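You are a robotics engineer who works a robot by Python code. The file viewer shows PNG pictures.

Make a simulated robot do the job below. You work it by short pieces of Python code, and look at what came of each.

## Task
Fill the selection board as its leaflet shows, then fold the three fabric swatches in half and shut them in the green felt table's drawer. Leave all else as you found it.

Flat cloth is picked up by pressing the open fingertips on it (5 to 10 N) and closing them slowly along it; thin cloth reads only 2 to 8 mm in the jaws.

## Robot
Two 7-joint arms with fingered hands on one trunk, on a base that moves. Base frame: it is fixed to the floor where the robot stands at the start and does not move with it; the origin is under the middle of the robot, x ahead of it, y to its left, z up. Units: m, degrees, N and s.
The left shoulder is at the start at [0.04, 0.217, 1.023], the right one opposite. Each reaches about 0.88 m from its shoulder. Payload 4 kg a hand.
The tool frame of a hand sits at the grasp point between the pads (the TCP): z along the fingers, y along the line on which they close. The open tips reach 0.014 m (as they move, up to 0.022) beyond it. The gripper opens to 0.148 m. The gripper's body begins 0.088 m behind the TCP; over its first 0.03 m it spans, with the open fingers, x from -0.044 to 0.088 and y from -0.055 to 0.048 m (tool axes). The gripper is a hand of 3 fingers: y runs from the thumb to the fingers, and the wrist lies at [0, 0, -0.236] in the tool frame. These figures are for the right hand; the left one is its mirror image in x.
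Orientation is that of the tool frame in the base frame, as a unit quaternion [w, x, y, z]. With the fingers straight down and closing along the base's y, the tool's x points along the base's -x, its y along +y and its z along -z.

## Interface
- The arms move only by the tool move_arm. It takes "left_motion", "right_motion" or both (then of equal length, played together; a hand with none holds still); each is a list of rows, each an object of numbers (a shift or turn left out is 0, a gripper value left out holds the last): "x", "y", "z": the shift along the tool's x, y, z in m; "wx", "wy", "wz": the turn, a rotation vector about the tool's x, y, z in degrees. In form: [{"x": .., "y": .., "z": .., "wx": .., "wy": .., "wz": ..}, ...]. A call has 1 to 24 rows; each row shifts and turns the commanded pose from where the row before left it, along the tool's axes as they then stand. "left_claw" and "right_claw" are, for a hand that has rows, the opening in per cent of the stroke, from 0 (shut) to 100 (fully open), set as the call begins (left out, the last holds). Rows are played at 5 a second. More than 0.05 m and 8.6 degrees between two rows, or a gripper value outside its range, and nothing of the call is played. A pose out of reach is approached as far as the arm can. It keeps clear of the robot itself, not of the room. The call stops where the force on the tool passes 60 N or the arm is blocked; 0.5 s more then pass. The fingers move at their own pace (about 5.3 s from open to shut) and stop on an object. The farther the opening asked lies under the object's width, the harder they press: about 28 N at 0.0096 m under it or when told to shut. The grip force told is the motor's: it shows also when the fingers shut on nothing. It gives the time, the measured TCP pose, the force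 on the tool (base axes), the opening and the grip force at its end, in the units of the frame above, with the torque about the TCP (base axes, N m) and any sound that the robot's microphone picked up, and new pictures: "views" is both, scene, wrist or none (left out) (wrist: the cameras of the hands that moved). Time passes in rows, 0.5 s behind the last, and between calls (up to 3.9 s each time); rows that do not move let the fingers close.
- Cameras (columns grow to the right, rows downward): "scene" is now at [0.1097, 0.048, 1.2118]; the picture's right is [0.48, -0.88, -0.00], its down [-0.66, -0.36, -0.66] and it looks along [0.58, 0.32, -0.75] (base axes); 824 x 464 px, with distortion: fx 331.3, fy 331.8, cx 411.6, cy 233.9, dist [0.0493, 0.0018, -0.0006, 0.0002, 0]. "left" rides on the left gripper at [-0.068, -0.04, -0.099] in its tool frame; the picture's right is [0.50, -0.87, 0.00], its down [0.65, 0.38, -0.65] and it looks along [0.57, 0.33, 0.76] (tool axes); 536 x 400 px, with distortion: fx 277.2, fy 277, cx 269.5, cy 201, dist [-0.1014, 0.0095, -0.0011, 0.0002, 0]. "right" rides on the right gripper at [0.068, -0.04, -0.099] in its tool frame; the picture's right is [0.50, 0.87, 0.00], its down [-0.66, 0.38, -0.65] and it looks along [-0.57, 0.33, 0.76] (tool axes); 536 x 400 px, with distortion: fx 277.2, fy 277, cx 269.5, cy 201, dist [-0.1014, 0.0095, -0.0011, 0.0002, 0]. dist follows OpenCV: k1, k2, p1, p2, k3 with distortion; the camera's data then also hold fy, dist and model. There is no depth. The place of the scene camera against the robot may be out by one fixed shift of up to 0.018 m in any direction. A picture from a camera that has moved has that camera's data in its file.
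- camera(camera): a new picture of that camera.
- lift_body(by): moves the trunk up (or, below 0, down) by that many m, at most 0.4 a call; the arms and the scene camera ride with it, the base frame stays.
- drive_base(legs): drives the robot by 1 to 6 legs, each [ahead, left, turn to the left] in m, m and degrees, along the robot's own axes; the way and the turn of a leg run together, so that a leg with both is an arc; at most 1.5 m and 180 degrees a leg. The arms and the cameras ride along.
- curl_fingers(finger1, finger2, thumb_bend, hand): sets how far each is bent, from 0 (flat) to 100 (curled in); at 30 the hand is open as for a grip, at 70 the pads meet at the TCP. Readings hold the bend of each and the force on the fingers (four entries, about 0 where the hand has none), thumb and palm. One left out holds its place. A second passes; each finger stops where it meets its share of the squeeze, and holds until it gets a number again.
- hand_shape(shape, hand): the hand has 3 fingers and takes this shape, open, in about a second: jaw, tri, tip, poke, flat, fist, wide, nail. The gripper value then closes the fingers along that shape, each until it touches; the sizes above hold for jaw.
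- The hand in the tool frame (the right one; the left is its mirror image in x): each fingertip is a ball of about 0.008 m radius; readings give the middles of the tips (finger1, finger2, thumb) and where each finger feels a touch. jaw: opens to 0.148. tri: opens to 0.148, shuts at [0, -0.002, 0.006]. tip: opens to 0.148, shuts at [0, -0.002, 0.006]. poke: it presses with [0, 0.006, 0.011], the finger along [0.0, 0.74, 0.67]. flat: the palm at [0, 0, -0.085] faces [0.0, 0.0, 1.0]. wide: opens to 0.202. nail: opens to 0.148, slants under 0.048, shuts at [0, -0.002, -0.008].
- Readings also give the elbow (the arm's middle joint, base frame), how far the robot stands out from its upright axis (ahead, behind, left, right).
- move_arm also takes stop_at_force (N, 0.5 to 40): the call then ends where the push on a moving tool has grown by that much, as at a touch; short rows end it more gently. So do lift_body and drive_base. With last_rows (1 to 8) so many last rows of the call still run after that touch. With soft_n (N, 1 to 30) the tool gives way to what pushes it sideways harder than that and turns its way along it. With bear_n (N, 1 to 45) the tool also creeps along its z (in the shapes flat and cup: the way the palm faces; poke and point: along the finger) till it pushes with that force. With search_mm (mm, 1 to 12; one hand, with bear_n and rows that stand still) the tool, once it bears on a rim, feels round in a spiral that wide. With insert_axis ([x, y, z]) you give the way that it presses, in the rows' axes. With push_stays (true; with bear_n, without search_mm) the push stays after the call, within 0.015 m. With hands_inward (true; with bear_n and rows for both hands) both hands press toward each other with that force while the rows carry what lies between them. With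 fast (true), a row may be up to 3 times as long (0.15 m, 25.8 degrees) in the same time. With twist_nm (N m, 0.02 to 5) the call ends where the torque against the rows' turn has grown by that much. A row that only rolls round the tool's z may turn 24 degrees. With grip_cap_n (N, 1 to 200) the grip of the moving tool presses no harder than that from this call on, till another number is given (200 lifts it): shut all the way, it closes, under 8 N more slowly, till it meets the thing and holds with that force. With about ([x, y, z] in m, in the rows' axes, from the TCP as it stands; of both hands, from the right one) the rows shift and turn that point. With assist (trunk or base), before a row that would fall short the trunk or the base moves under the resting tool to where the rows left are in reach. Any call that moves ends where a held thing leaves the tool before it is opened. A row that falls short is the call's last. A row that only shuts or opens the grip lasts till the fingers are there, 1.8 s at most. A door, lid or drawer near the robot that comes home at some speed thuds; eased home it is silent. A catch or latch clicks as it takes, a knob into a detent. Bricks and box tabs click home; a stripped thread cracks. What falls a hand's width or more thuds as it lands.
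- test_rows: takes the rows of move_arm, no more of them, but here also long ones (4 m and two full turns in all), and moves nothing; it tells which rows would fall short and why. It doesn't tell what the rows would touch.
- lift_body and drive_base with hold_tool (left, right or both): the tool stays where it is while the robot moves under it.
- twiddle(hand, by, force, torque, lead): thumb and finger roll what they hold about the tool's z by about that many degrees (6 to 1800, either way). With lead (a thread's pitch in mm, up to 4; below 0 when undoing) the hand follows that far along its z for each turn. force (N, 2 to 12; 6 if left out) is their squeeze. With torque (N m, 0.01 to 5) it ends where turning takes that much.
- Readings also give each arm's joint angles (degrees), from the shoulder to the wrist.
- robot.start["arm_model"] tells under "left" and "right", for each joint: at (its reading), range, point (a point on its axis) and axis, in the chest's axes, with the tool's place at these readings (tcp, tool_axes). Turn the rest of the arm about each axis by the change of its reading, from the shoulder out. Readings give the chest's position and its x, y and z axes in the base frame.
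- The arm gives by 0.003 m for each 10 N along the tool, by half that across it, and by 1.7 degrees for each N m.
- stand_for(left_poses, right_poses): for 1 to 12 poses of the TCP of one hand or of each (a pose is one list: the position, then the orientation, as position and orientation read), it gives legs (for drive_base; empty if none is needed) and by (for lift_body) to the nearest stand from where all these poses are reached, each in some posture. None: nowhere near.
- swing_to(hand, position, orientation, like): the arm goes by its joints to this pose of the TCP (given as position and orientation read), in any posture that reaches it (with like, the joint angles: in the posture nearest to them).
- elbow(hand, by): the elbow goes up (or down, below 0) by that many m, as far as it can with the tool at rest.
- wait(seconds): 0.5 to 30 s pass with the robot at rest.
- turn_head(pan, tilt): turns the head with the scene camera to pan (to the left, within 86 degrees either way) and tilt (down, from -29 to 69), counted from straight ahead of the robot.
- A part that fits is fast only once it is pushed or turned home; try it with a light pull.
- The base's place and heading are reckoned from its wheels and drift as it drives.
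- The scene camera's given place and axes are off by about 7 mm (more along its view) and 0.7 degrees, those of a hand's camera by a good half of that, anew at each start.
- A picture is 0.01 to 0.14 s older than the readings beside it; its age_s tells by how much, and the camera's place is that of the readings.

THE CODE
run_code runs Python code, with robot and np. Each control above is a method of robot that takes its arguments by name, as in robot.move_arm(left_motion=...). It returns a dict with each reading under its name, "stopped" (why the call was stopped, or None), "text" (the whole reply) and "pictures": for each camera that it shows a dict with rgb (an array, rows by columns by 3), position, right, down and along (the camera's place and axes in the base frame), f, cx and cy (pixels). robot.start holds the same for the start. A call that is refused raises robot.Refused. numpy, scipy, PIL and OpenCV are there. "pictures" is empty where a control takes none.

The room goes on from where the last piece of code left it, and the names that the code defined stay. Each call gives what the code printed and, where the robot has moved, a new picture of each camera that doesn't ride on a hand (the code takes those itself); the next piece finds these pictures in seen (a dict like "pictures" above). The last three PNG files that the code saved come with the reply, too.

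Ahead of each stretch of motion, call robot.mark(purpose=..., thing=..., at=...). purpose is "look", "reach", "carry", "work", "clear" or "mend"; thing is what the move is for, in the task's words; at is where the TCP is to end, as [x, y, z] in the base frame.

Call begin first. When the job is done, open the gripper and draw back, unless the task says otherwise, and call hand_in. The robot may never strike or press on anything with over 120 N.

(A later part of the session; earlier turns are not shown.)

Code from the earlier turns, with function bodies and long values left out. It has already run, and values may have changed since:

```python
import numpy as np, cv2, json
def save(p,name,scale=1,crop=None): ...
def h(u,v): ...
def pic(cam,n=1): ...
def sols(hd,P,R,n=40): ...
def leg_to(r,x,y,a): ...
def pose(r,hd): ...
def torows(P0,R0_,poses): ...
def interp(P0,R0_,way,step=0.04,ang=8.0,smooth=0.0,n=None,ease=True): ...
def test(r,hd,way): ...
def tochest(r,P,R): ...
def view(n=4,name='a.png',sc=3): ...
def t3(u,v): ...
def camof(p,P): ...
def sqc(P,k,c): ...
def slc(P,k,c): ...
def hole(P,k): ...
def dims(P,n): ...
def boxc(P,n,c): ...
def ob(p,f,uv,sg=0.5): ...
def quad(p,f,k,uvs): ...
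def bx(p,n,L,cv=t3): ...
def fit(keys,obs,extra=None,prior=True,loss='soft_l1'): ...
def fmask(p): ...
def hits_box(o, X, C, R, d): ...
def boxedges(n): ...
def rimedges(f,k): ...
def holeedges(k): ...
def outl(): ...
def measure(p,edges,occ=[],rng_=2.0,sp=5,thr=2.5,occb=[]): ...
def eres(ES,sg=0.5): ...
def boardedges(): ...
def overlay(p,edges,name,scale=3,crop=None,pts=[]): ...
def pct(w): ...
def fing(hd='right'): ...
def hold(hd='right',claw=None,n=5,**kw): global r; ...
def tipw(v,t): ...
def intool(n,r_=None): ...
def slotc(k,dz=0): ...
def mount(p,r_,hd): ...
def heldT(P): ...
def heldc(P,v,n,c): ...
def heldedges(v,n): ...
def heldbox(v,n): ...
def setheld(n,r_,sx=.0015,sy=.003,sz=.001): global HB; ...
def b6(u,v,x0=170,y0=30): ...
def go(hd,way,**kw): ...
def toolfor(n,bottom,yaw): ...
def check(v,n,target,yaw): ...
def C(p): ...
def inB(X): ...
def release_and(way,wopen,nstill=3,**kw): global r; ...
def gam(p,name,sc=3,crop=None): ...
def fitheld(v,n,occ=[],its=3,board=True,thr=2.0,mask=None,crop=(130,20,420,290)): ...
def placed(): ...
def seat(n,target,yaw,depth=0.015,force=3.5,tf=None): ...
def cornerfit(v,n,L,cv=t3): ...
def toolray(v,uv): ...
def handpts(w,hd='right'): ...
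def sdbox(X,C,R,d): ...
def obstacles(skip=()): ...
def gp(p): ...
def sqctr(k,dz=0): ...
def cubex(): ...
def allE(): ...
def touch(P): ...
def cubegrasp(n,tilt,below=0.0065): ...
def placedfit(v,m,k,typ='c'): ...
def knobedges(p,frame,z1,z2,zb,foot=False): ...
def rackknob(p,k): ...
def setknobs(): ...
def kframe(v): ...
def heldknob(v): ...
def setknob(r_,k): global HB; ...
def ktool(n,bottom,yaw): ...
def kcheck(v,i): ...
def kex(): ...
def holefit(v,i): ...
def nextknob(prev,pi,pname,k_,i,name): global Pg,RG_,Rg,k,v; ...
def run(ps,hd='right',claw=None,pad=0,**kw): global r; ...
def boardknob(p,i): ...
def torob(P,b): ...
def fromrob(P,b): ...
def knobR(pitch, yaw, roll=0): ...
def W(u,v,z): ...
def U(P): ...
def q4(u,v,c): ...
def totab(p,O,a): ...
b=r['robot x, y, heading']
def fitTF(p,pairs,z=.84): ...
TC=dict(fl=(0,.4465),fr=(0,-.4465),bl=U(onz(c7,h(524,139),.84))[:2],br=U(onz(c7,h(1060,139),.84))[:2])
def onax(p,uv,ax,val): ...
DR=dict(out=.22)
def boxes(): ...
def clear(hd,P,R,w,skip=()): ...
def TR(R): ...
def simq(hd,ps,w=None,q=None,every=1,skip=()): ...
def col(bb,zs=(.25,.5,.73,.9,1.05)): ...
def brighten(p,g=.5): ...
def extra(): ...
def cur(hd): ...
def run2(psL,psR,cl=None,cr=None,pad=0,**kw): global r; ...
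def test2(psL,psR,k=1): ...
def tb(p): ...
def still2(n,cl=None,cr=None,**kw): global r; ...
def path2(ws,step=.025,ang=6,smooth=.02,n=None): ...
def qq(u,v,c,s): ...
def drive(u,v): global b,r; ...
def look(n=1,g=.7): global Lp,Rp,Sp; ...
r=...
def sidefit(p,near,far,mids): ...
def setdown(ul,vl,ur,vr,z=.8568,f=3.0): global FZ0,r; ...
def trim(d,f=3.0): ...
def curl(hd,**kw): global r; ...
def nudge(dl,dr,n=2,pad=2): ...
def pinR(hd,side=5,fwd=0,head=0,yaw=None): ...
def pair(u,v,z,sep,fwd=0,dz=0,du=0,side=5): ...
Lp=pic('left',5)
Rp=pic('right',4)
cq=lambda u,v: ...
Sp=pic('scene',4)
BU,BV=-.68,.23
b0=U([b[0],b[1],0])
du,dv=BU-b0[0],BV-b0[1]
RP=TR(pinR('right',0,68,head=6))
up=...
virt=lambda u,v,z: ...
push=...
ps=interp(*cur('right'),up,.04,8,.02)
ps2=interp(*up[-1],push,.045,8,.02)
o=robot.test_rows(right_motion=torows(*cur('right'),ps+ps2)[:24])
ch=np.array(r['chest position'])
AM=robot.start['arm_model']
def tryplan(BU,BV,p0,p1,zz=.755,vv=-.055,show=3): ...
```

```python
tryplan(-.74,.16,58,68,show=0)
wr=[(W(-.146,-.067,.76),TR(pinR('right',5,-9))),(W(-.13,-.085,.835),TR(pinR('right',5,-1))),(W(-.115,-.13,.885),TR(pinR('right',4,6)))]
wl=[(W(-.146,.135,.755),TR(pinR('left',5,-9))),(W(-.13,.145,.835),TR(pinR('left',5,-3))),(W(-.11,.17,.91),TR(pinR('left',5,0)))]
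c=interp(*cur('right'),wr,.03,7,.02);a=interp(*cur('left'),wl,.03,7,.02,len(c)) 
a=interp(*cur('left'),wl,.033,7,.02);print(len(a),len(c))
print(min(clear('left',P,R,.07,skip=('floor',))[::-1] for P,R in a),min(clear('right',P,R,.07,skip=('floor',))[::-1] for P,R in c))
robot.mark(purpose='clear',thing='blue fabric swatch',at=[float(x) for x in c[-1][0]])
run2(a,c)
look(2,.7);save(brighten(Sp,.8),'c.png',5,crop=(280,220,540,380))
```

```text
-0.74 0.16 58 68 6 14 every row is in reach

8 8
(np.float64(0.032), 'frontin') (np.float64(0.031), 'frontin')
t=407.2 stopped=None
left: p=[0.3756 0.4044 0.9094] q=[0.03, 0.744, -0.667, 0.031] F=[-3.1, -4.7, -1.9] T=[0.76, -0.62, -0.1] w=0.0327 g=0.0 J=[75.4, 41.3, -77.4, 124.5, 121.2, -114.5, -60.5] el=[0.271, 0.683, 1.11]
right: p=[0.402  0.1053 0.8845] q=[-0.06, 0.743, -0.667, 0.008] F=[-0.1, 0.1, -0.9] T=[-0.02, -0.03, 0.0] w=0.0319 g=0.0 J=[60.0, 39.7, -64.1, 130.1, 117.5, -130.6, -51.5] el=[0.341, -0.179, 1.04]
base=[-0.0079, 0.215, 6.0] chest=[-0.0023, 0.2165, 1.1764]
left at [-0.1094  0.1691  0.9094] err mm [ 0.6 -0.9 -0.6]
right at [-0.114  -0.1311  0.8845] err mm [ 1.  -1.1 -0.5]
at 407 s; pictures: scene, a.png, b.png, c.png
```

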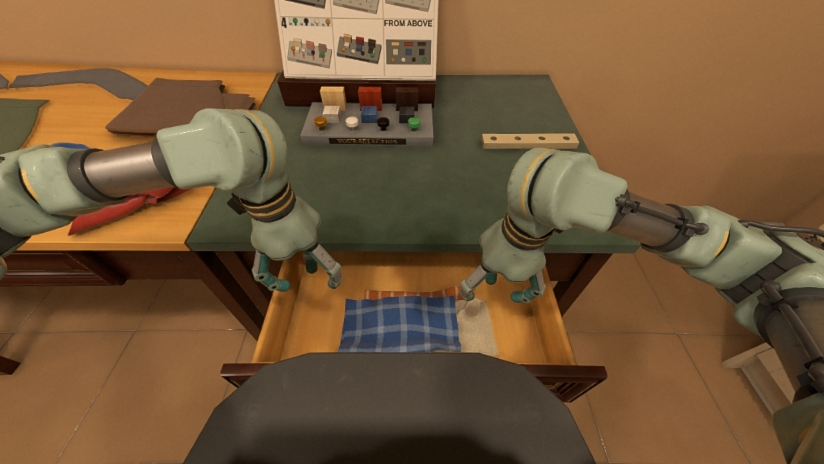

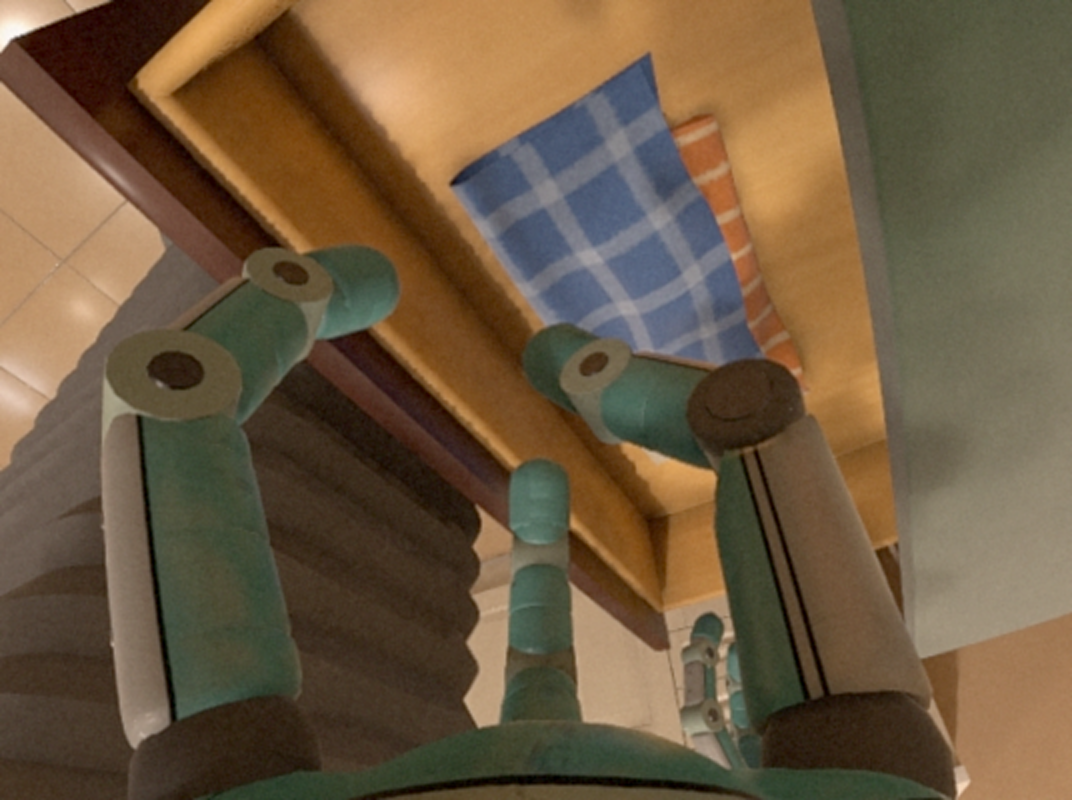

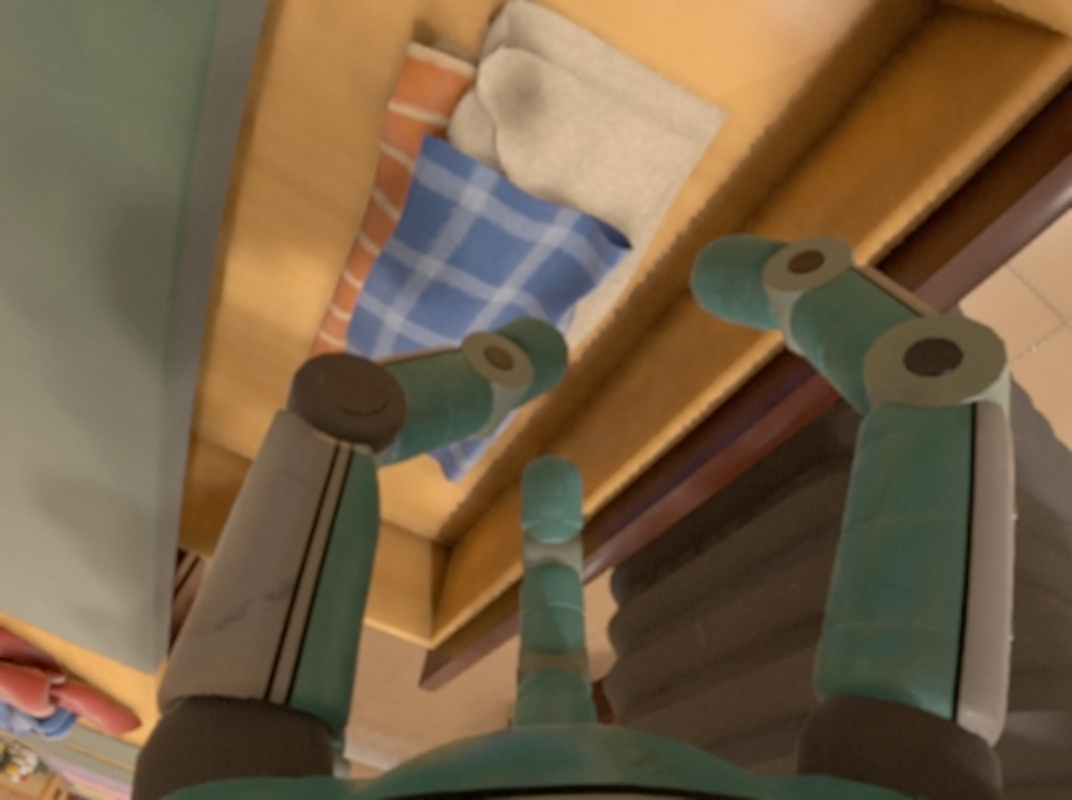

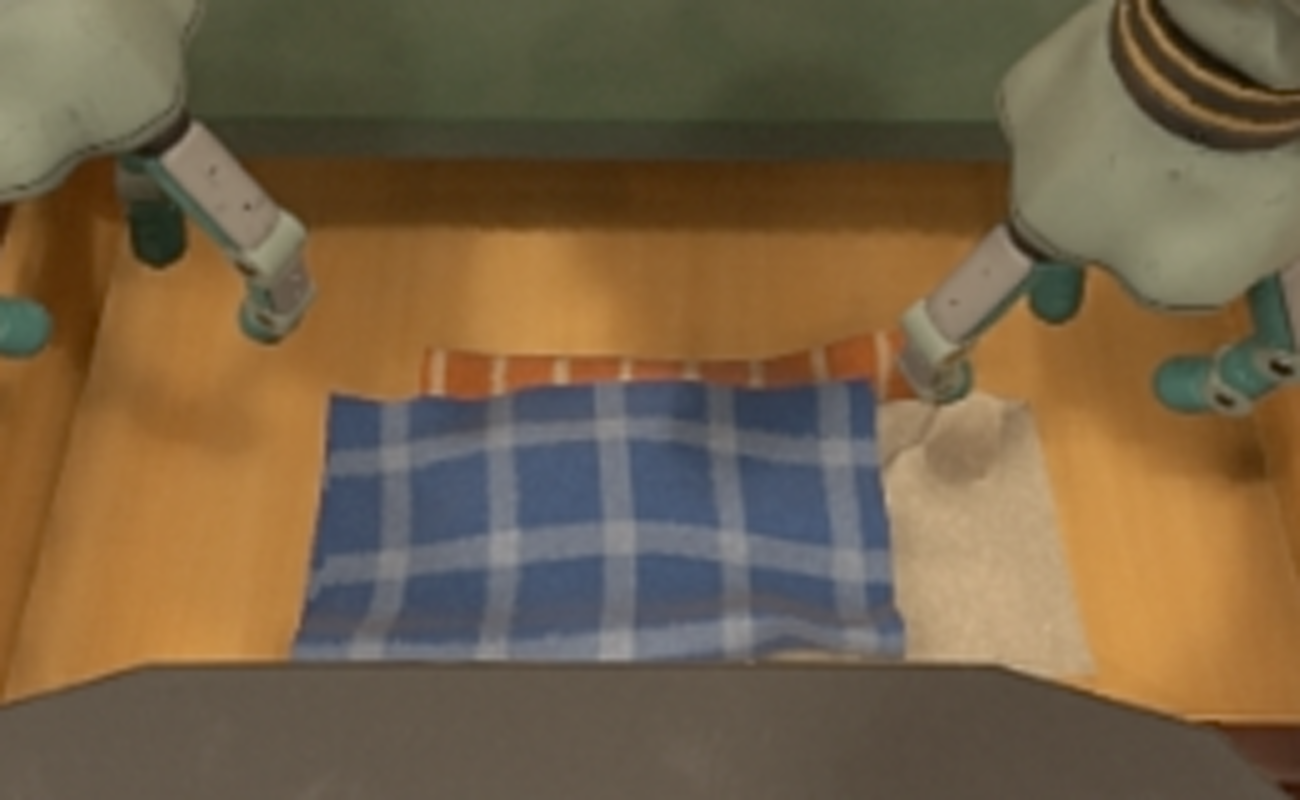

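```python
tL,tR=tb(Lp),tb(Rp)
for q in [(0,100),(0,200),(0,330),(0,460),(100,330),(150,230)]: print('L',q,onax(tL,h(*q),2,0))
for q in [(1071,220),(1071,450),(1000,330),(420,700),(380,750),(480,720),(595,630),(595,690)]: print('R',q,onax(tR,h(*q),2,0))
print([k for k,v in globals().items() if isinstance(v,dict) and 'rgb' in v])
```

```text
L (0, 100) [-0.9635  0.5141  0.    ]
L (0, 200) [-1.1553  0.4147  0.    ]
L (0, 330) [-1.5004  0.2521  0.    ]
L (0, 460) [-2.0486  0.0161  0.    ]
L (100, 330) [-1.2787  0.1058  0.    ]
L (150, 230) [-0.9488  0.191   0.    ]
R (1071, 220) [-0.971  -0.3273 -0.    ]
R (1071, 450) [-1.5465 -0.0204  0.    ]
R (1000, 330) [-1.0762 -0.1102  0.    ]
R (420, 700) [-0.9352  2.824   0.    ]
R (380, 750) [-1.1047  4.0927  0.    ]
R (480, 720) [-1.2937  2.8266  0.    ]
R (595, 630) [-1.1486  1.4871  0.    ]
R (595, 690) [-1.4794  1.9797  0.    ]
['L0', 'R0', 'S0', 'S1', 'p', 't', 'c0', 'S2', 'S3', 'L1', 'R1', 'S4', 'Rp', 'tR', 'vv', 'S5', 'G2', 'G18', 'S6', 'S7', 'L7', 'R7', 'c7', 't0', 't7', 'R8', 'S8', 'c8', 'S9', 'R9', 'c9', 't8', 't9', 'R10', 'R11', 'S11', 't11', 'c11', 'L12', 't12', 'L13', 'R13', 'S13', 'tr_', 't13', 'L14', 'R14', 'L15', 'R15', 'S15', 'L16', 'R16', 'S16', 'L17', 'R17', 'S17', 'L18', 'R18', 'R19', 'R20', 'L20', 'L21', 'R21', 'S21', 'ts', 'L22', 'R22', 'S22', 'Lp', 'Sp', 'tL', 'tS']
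at 407 s; pictures: none, as the robot has not moved
```

```python
robot.mark(purpose='reach',thing="green felt table's drawer",at=[float(x) for x in W(-.26,-.055,.755)])
keep=drive(-.74,.16)
look(1,.6);Sp=pic('scene',4);save(brighten(Sp,.7),'c.png',2)
```

```text
leg [-0.2295  0.1398 -0.0647]
t=409.9 stopped=None
left: p=[0.1409 0.5156 0.9095] q=[0.031, 0.741, -0.67, 0.031] F=[-2.8, -4.0, -1.4] T=[0.67, -0.57, -0.07] w=0.0327 g=0.2 J=[75.4, 41.3, -77.4, 124.4, 121.2, -114.6, -60.5] el=[0.038, 0.795, 1.11]
right: p=[0.1649 0.2163 0.8843] q=[-0.062, 0.74, -0.67, 0.01] F=[-0.2, 0.1, -0.5] T=[-0.01, -0.03, 0.0] w=0.0319 g=0.1 J=[59.9, 39.7, -64.1, 130.3, 117.1, -130.6, -51.4] el=[0.101, -0.068, 1.039]
base=[-0.2446, 0.3318, 5.7] chest=[-0.2387, 0.3305, 1.1764]
base in table (odometry) [-0.7337  0.161   0.    ] -0.24
at 410 s; pictures: scene, a.png, b.png, c.png
```

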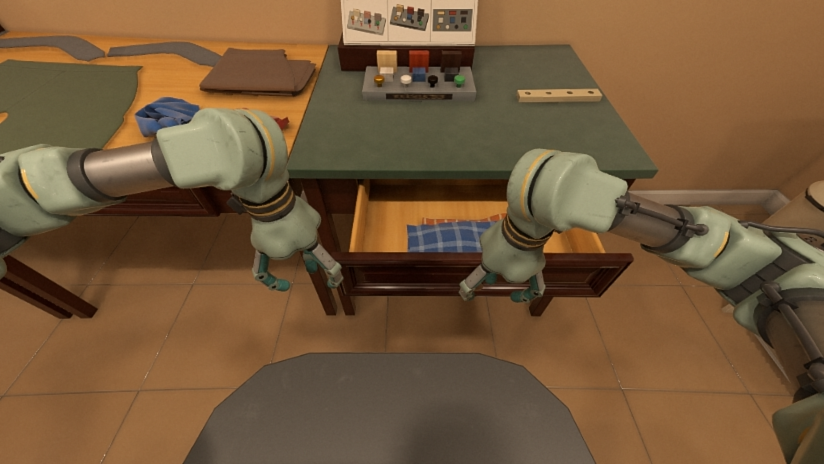

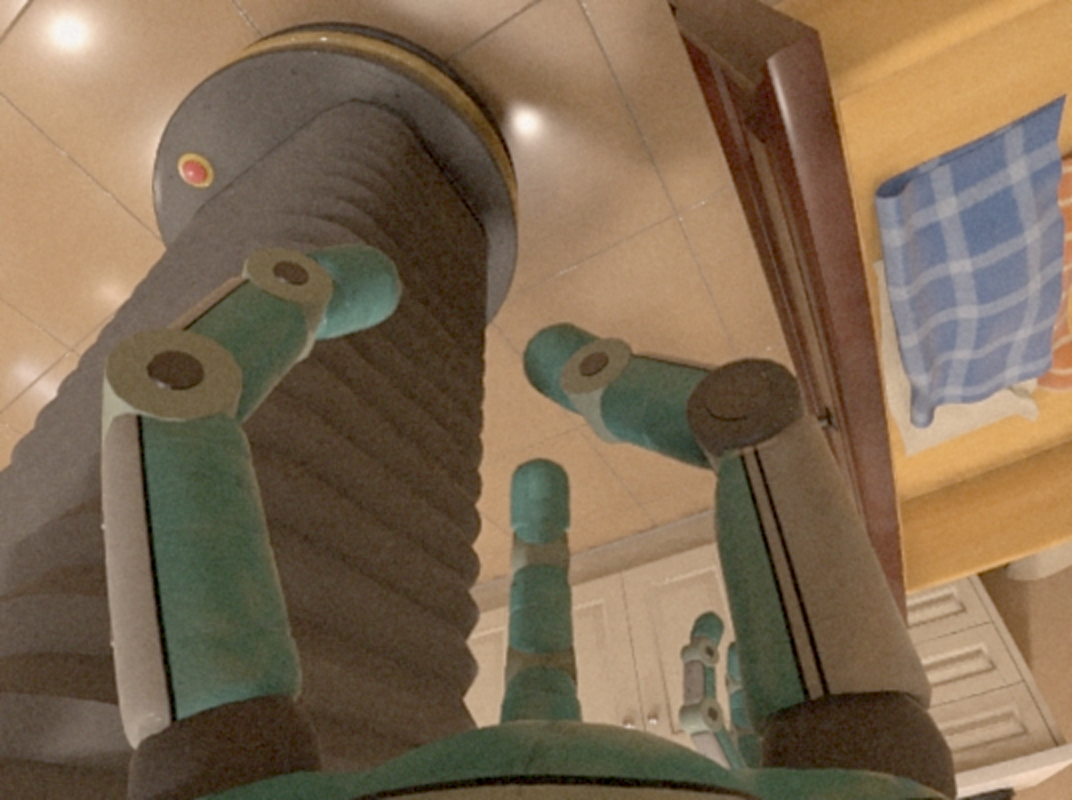

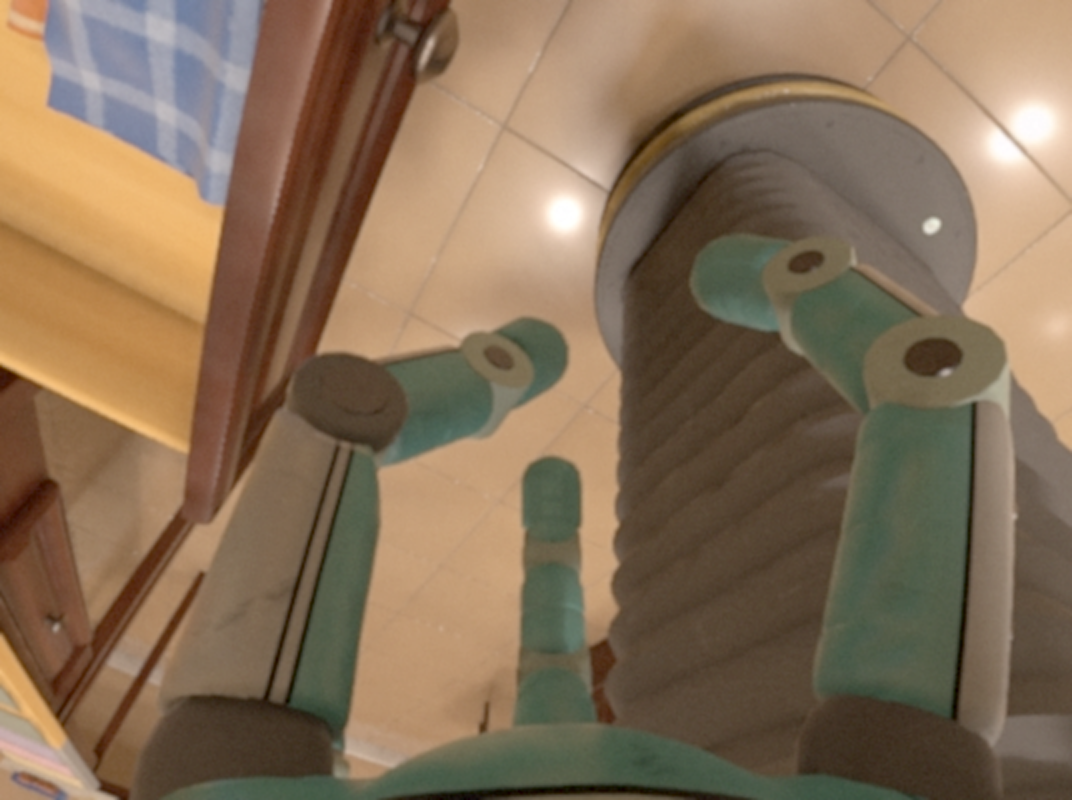

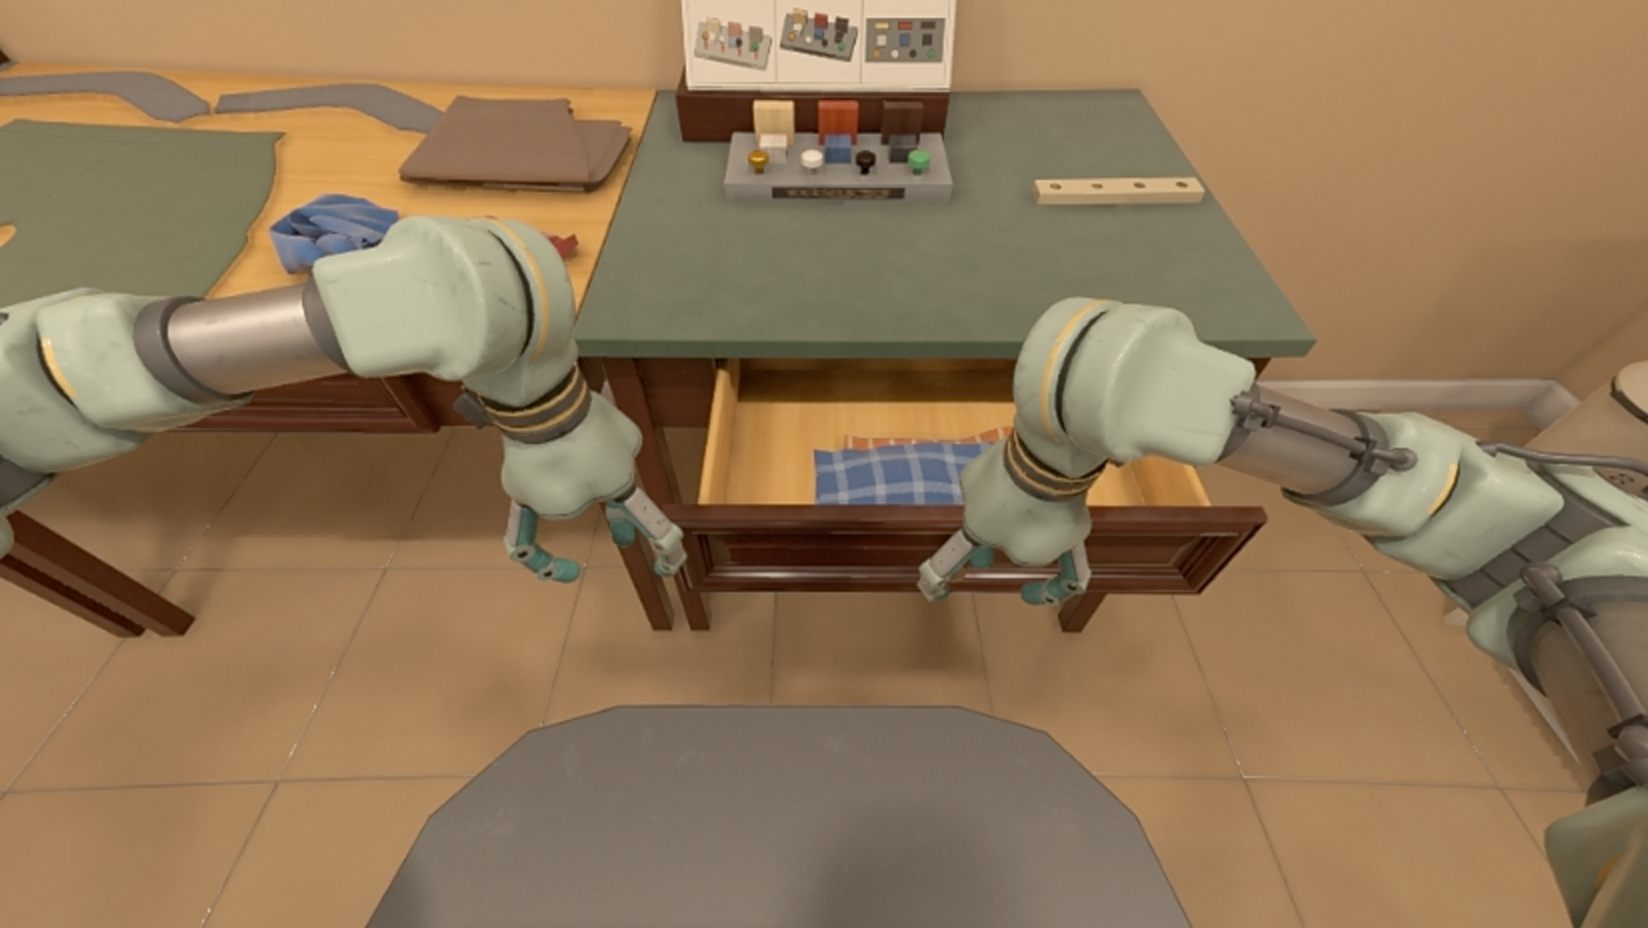

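```python
fitTF(Sp,[(h(1315,340),TC['fr']),(h(1141,89),TC['br']),(h(657,90),TC['bl'])])
tS,tR=tb(Sp),tb(Rp)
print([onax(tS,h(*q),2,.809) for q in ((700,505),(700,512),(1259,508),(1267,516))],'knob',onax(tR,h(437,45),2,.729))
Ra,Rb=TR(pinR('right',0,60,head=4)),TR(pinR('right',0,69,head=4))
VV,ZZ=-.065,.738
way=[(W(-.305,-.04,.82),TR(pinR('right',2,26,head=2))),(W(-.29,VV,ZZ+.012),TR(pinR('right',0,52,head=4))),(W(-.272,VV,ZZ),Ra)]
ps=interp(*cur('right'),way,.035,7.5,.02);print(len(ps),U(cur('right')[0]))
pp=interp(*way[-1],[(W(.005,VV,ZZ),Rb)],n=6)
print(min(clear('right',P,R,.03)[::-1] for P,R in ps))
o=robot.test_rows(right_motion=torows(*cur('right'),ps+pp));print(o['text'].split('right fingertips')[0][:300])
d0=DR['out'];DR['out']=0;print(clear('right',W(.006,VV,ZZ),Rb,.004,skip=('front','frontin','floor')));DR['out']=d0
```

```text
TF [0.5039 0.2421 5.8037] res mm [[1.7, -2.1], [-3.6, 3.4], [1.9, -1.3]]
base in table [-0.7356  0.165   0.    ] -0.1
[array([-0.2238,  0.2718,  0.809 ]), array([-0.2327,  0.2708,  0.809 ]), array([-0.2265, -0.3032,  0.809 ]), array([-0.2365, -0.3068,  0.809 ])] knob [-0.2576 -0.0004  0.729 ]
9 [-0.3398  0.0086  0.8843]
(np.float64(0.001), 'front')
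every row is in reach

('top', np.float64(0.014))
at 410 s; pictures: scene
```

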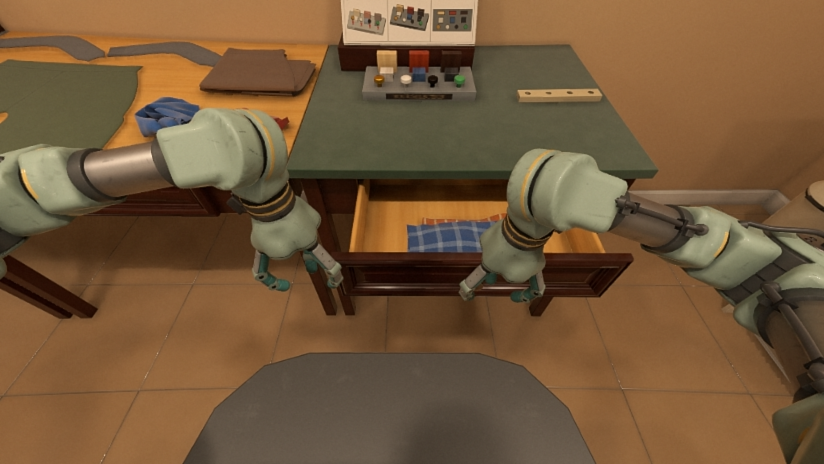

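```python
way=[(W(-.315,-.04,.82),TR(pinR('right',2,26,head=2))),(W(-.295,VV,ZZ+.012),TR(pinR('right',0,52,head=4))),(W(-.276,VV,ZZ),Ra)]
ps=interp(*cur('right'),way,.035,7,.02);print(len(ps),min(clear('right',P,R,.02)[::-1] for P,R in ps))
o=robot.test_rows(right_motion=torows(*cur('right'),ps));tx=o['text'].split('right fingertips')[0][:300];print(tx)
if 'every row' in tx:
    robot.mark(purpose='reach',thing="green felt table's drawer",at=[float(x) for x in way[-1][0]])
    run2([cur('left')],ps,cl=100,cr=pct(.006))
    fing('right');look(1,.6);save(brighten(Sp,.7),'c.png',3,crop=(300,150,700,350))
```

```text
9 (np.float64(0.007), 'front')
every row is in reach

t=412.3 stopped=None
left: p=[0.1403 0.5153 0.9098] q=[0.031, 0.741, -0.67, 0.031] F=[-3.2, -3.9, -0.6] T=[0.65, -0.63, -0.08] w=0.1459 g=0.0 J=[75.4, 41.3, -77.4, 124.3, 121.3, -114.6, -60.6] el=[0.038, 0.795, 1.11]
right: p=[0.2352 0.1491 0.7384] q=[-0.384, 0.661, -0.558, 0.322] F=[1.7, 0.6, 2.0] T=[-0.18, 0.52, -0.01] w=0.0059 g=0.1 J=[6.9, 46.0, -53.0, 119.2, -8.1, -64.6, -87.2] el=[-0.109, -0.122, 0.91]
base=[-0.2446, 0.3317, 5.7] chest=[-0.2402, 0.3302, 1.1763]
left at [-0.3341  0.3086  0.9098] err mm [-0.6 -0.2  0.3]
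right at [-0.2767 -0.0653  0.7384] err mm [-0.7 -0.3  0.4]
  tips [[0.0092, 0.0045, 0.0051], [-0.0086, 0.0055, 0.0049], [0.0006, -0.0099, 0.0053]] bend [69.0, 69.0, 69.0] ff [0.0, 0.0, 0.0, 0.0, 0.1, 0.0] {}
at 412 s; pictures: scene, a.png, b.png, c.png
```

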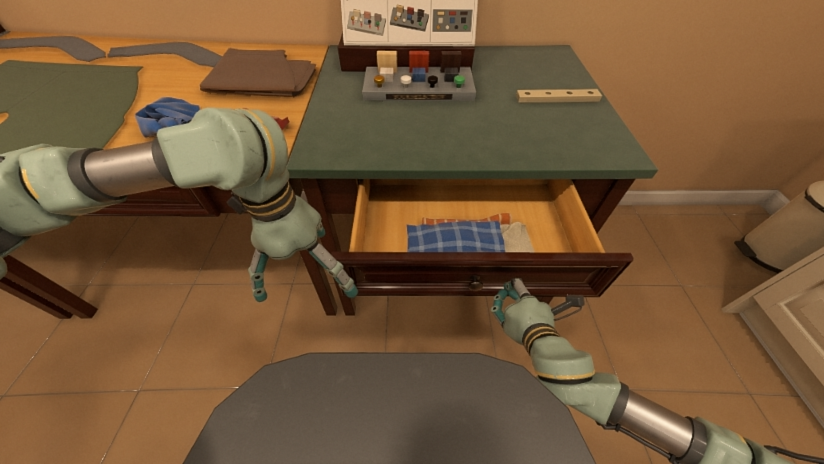

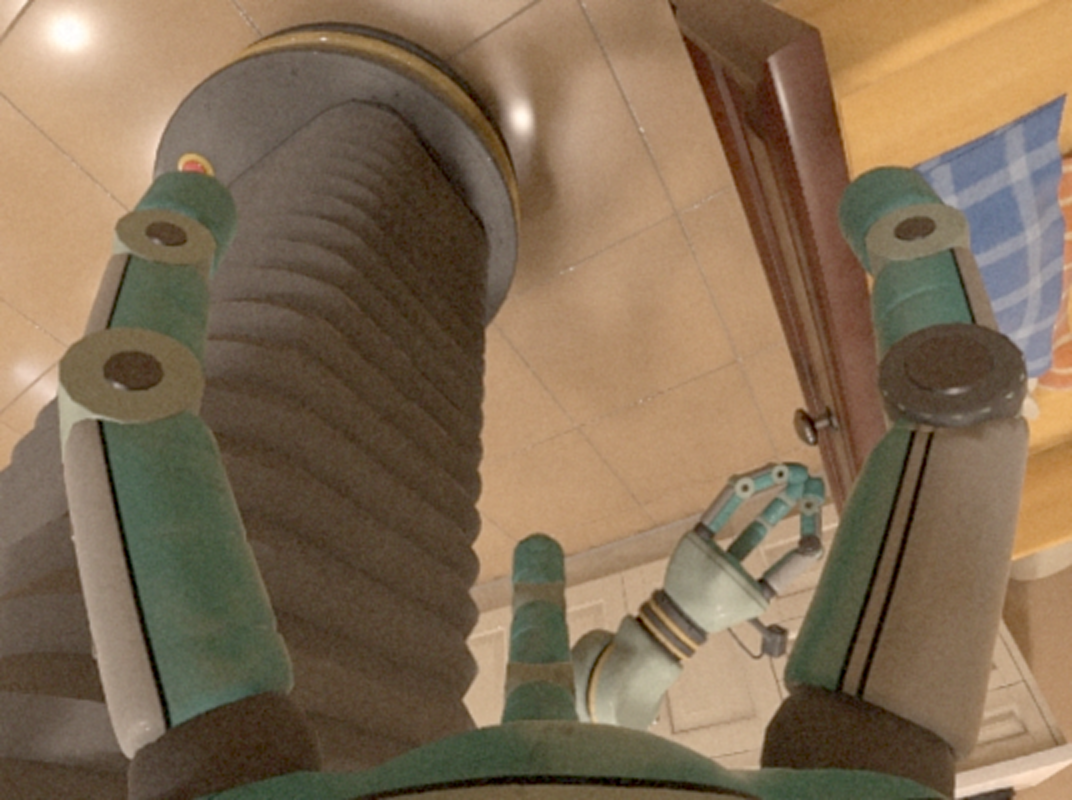

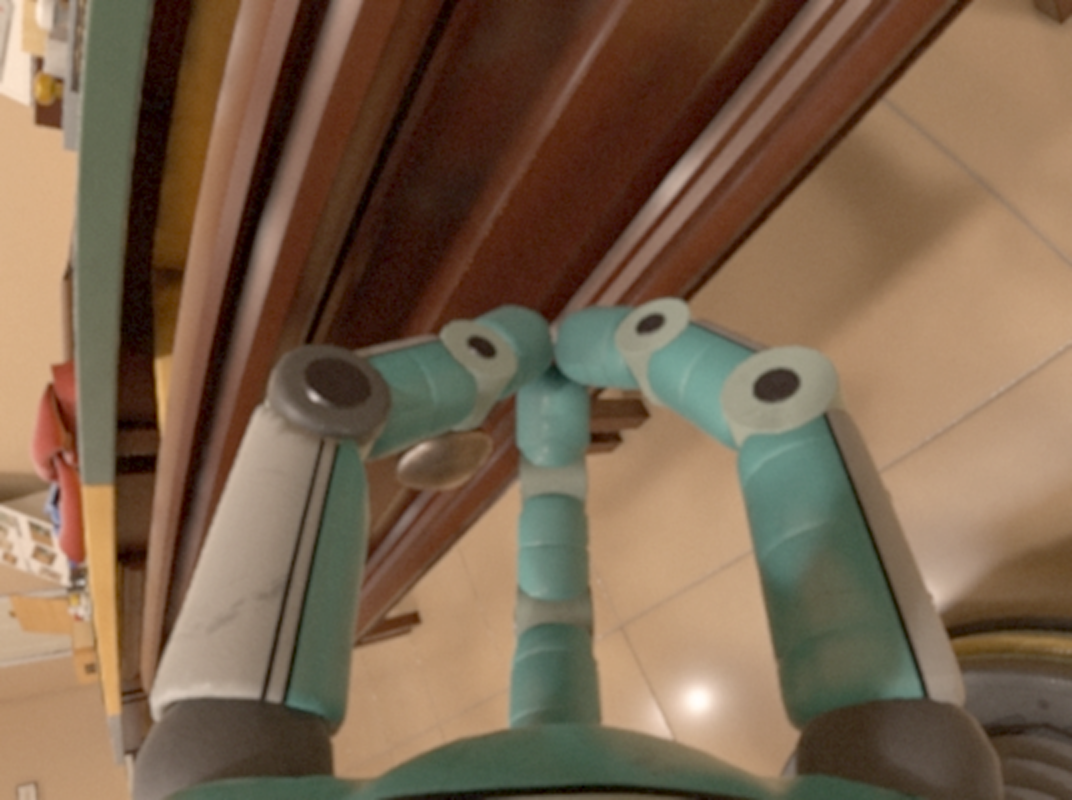

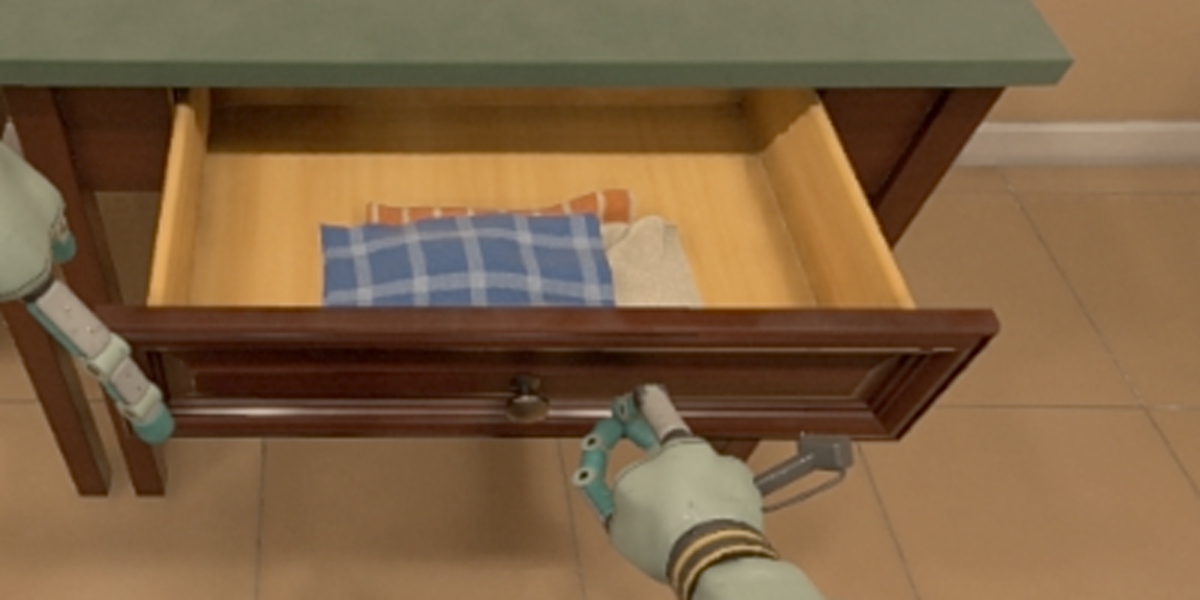

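```python
robot.mark(purpose='work',thing="green felt table's drawer",at=[float(x) for x in W(.004,VV,ZZ)])
st=np.array([8,7,6,6,8,11,14,17,19,20,20,20,20,20,18,16,12,8,4.])/1000
us=-.276+np.cumsum(st);print(us[-1])
ps=[(W(u,VV,ZZ),TR(pinR('right',0,60+10*min(1,(u+.276)/.22),head=4))) for u in us]
run(ps,'right')
print(U(r['right_position']));fing('right');extra()
look(1,.6);save(brighten(Sp,.7),'c.png',4,crop=(330,130,660,310))
```

```text
-0.02200000000000002
t=416.7 stopped=None
right: p=[0.4848 0.1746 0.7357] q=[-0.436, 0.628, -0.528, 0.369] F=[-5.4, 0.1, -1.0] T=[-0.17, 0.38, -0.1] w=0.0051 g=0.1 J=[35.6, 26.6, -55.3, 66.6, -21.9, -30.2, -89.5] el=[0.04, -0.002, 0.913]
base=[-0.2446, 0.3317, 5.7] chest=[-0.2396, 0.3304, 1.1763]
[-0.0258 -0.0652  0.7357]
  tips [[0.0099, 0.0046, 0.0057], [-0.0092, 0.0054, 0.0056], [-0.0002, -0.0115, 0.0068]] bend [68.0, 68.0, 69.0] ff [0.1, 0.0, 0.0, 0.0, 6.8, 0.0] {'right_touch': [None, None, [0.0046, -0.0131, 0.0161]]}
at 417 s; pictures: scene, a.png, b.png, c.png
```

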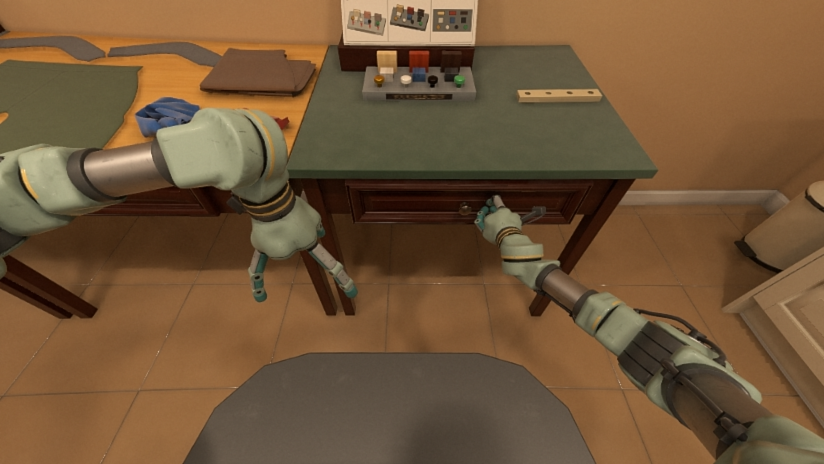

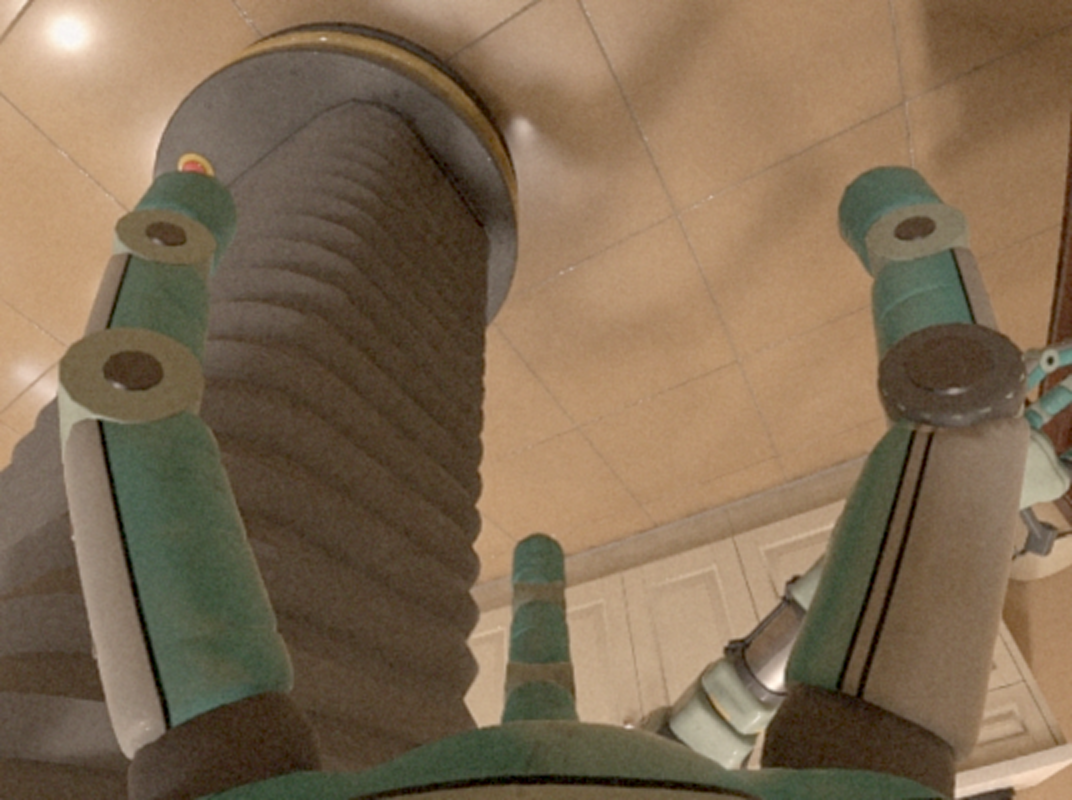

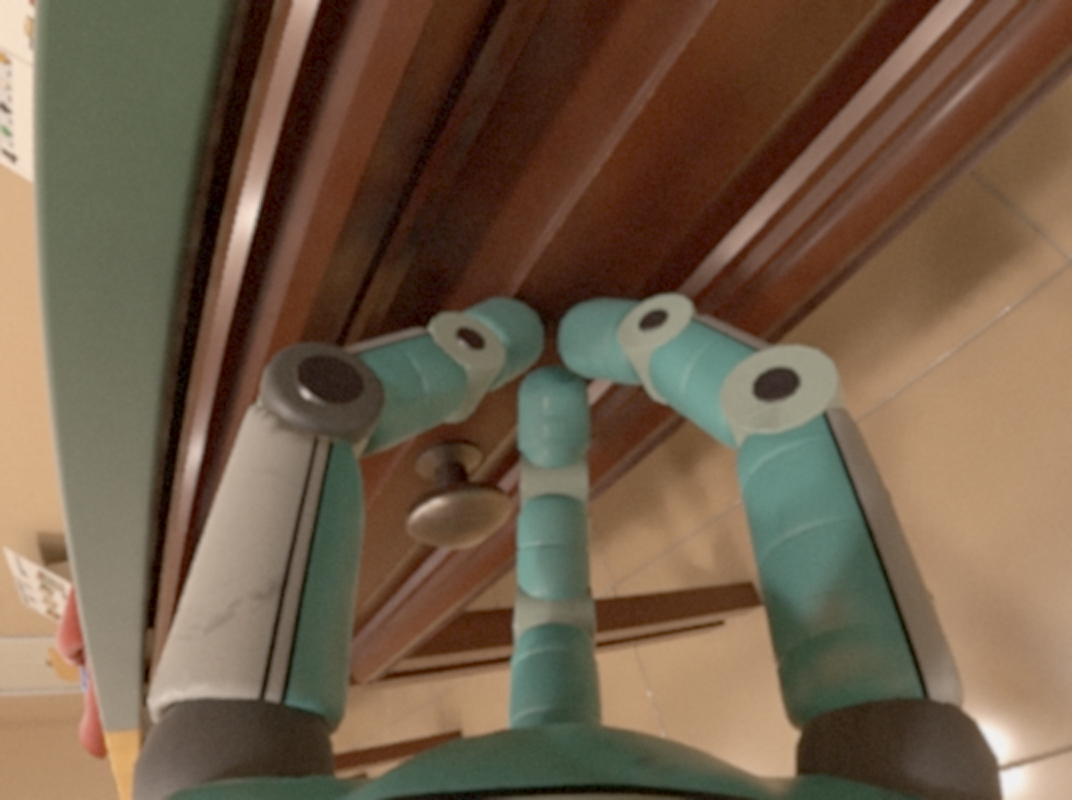

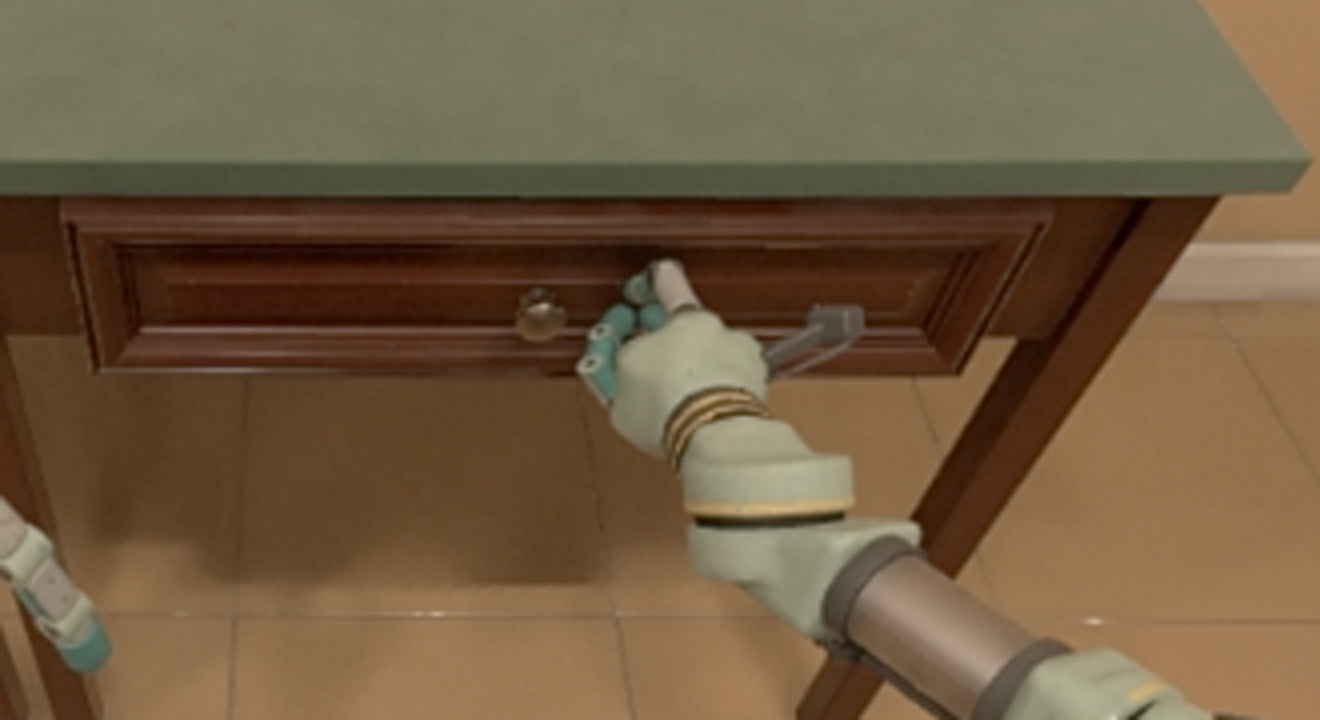

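```python
print('knob now',onax(tb(Rp),h(459,513),2,.729))
Rb=ps[-1][1]
ps=[(W(u,VV,ZZ),Rb) for u in np.arange(-.0175,.0161,.004)]
run(ps,'right',stop_at_force=9)
print(U(r['right_position']));fing('right');extra()
look(2,.6);save(brighten(Sp,.7),'c.png',4,crop=(330,130,660,310))
```

```text
knob now [-0.0252 -0.0006  0.729 ]
t=419.0 stopped=stopped in row 9 (right hand): the force on the tool changed by as much as was asked; the commanded pose now lies on the row's line, as far along as the tool got
right: p=[0.5094 0.177  0.7356] q=[-0.436, 0.628, -0.528, 0.371] F=[-4.4, -1.2, -1.2] T=[0.01, 0.1, 0.02] w=0.0049 g=0.1 J=[38.7, 23.5, -55.2, 58.7, -25.0, -25.5, -88.9] el=[0.057, 0.018, 0.919]
base=[-0.2445, 0.3317, 5.8] chest=[-0.2391, 0.3305, 1.1762]
[-0.0011 -0.0653  0.7356]
  tips [[0.0099, 0.0046, 0.0057], [-0.0092, 0.0054, 0.0056], [0.0004, -0.0118, 0.0075]] bend [68.0, 68.0, 69.0] ff [0.0, 0.1, 0.1, 0.1, 5.2, 0.0] {'right_touch': [None, None, [0.0051, -0.013, 0.0158]]}
   ['heard: thud', "stopped in row 9 (right hand): the force on the tool changed by as much as was asked; the commanded pose now lies on the row's line, as far along as the tool got"]
at 419 s; pictures: scene, a.png, b.png, c.png
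```

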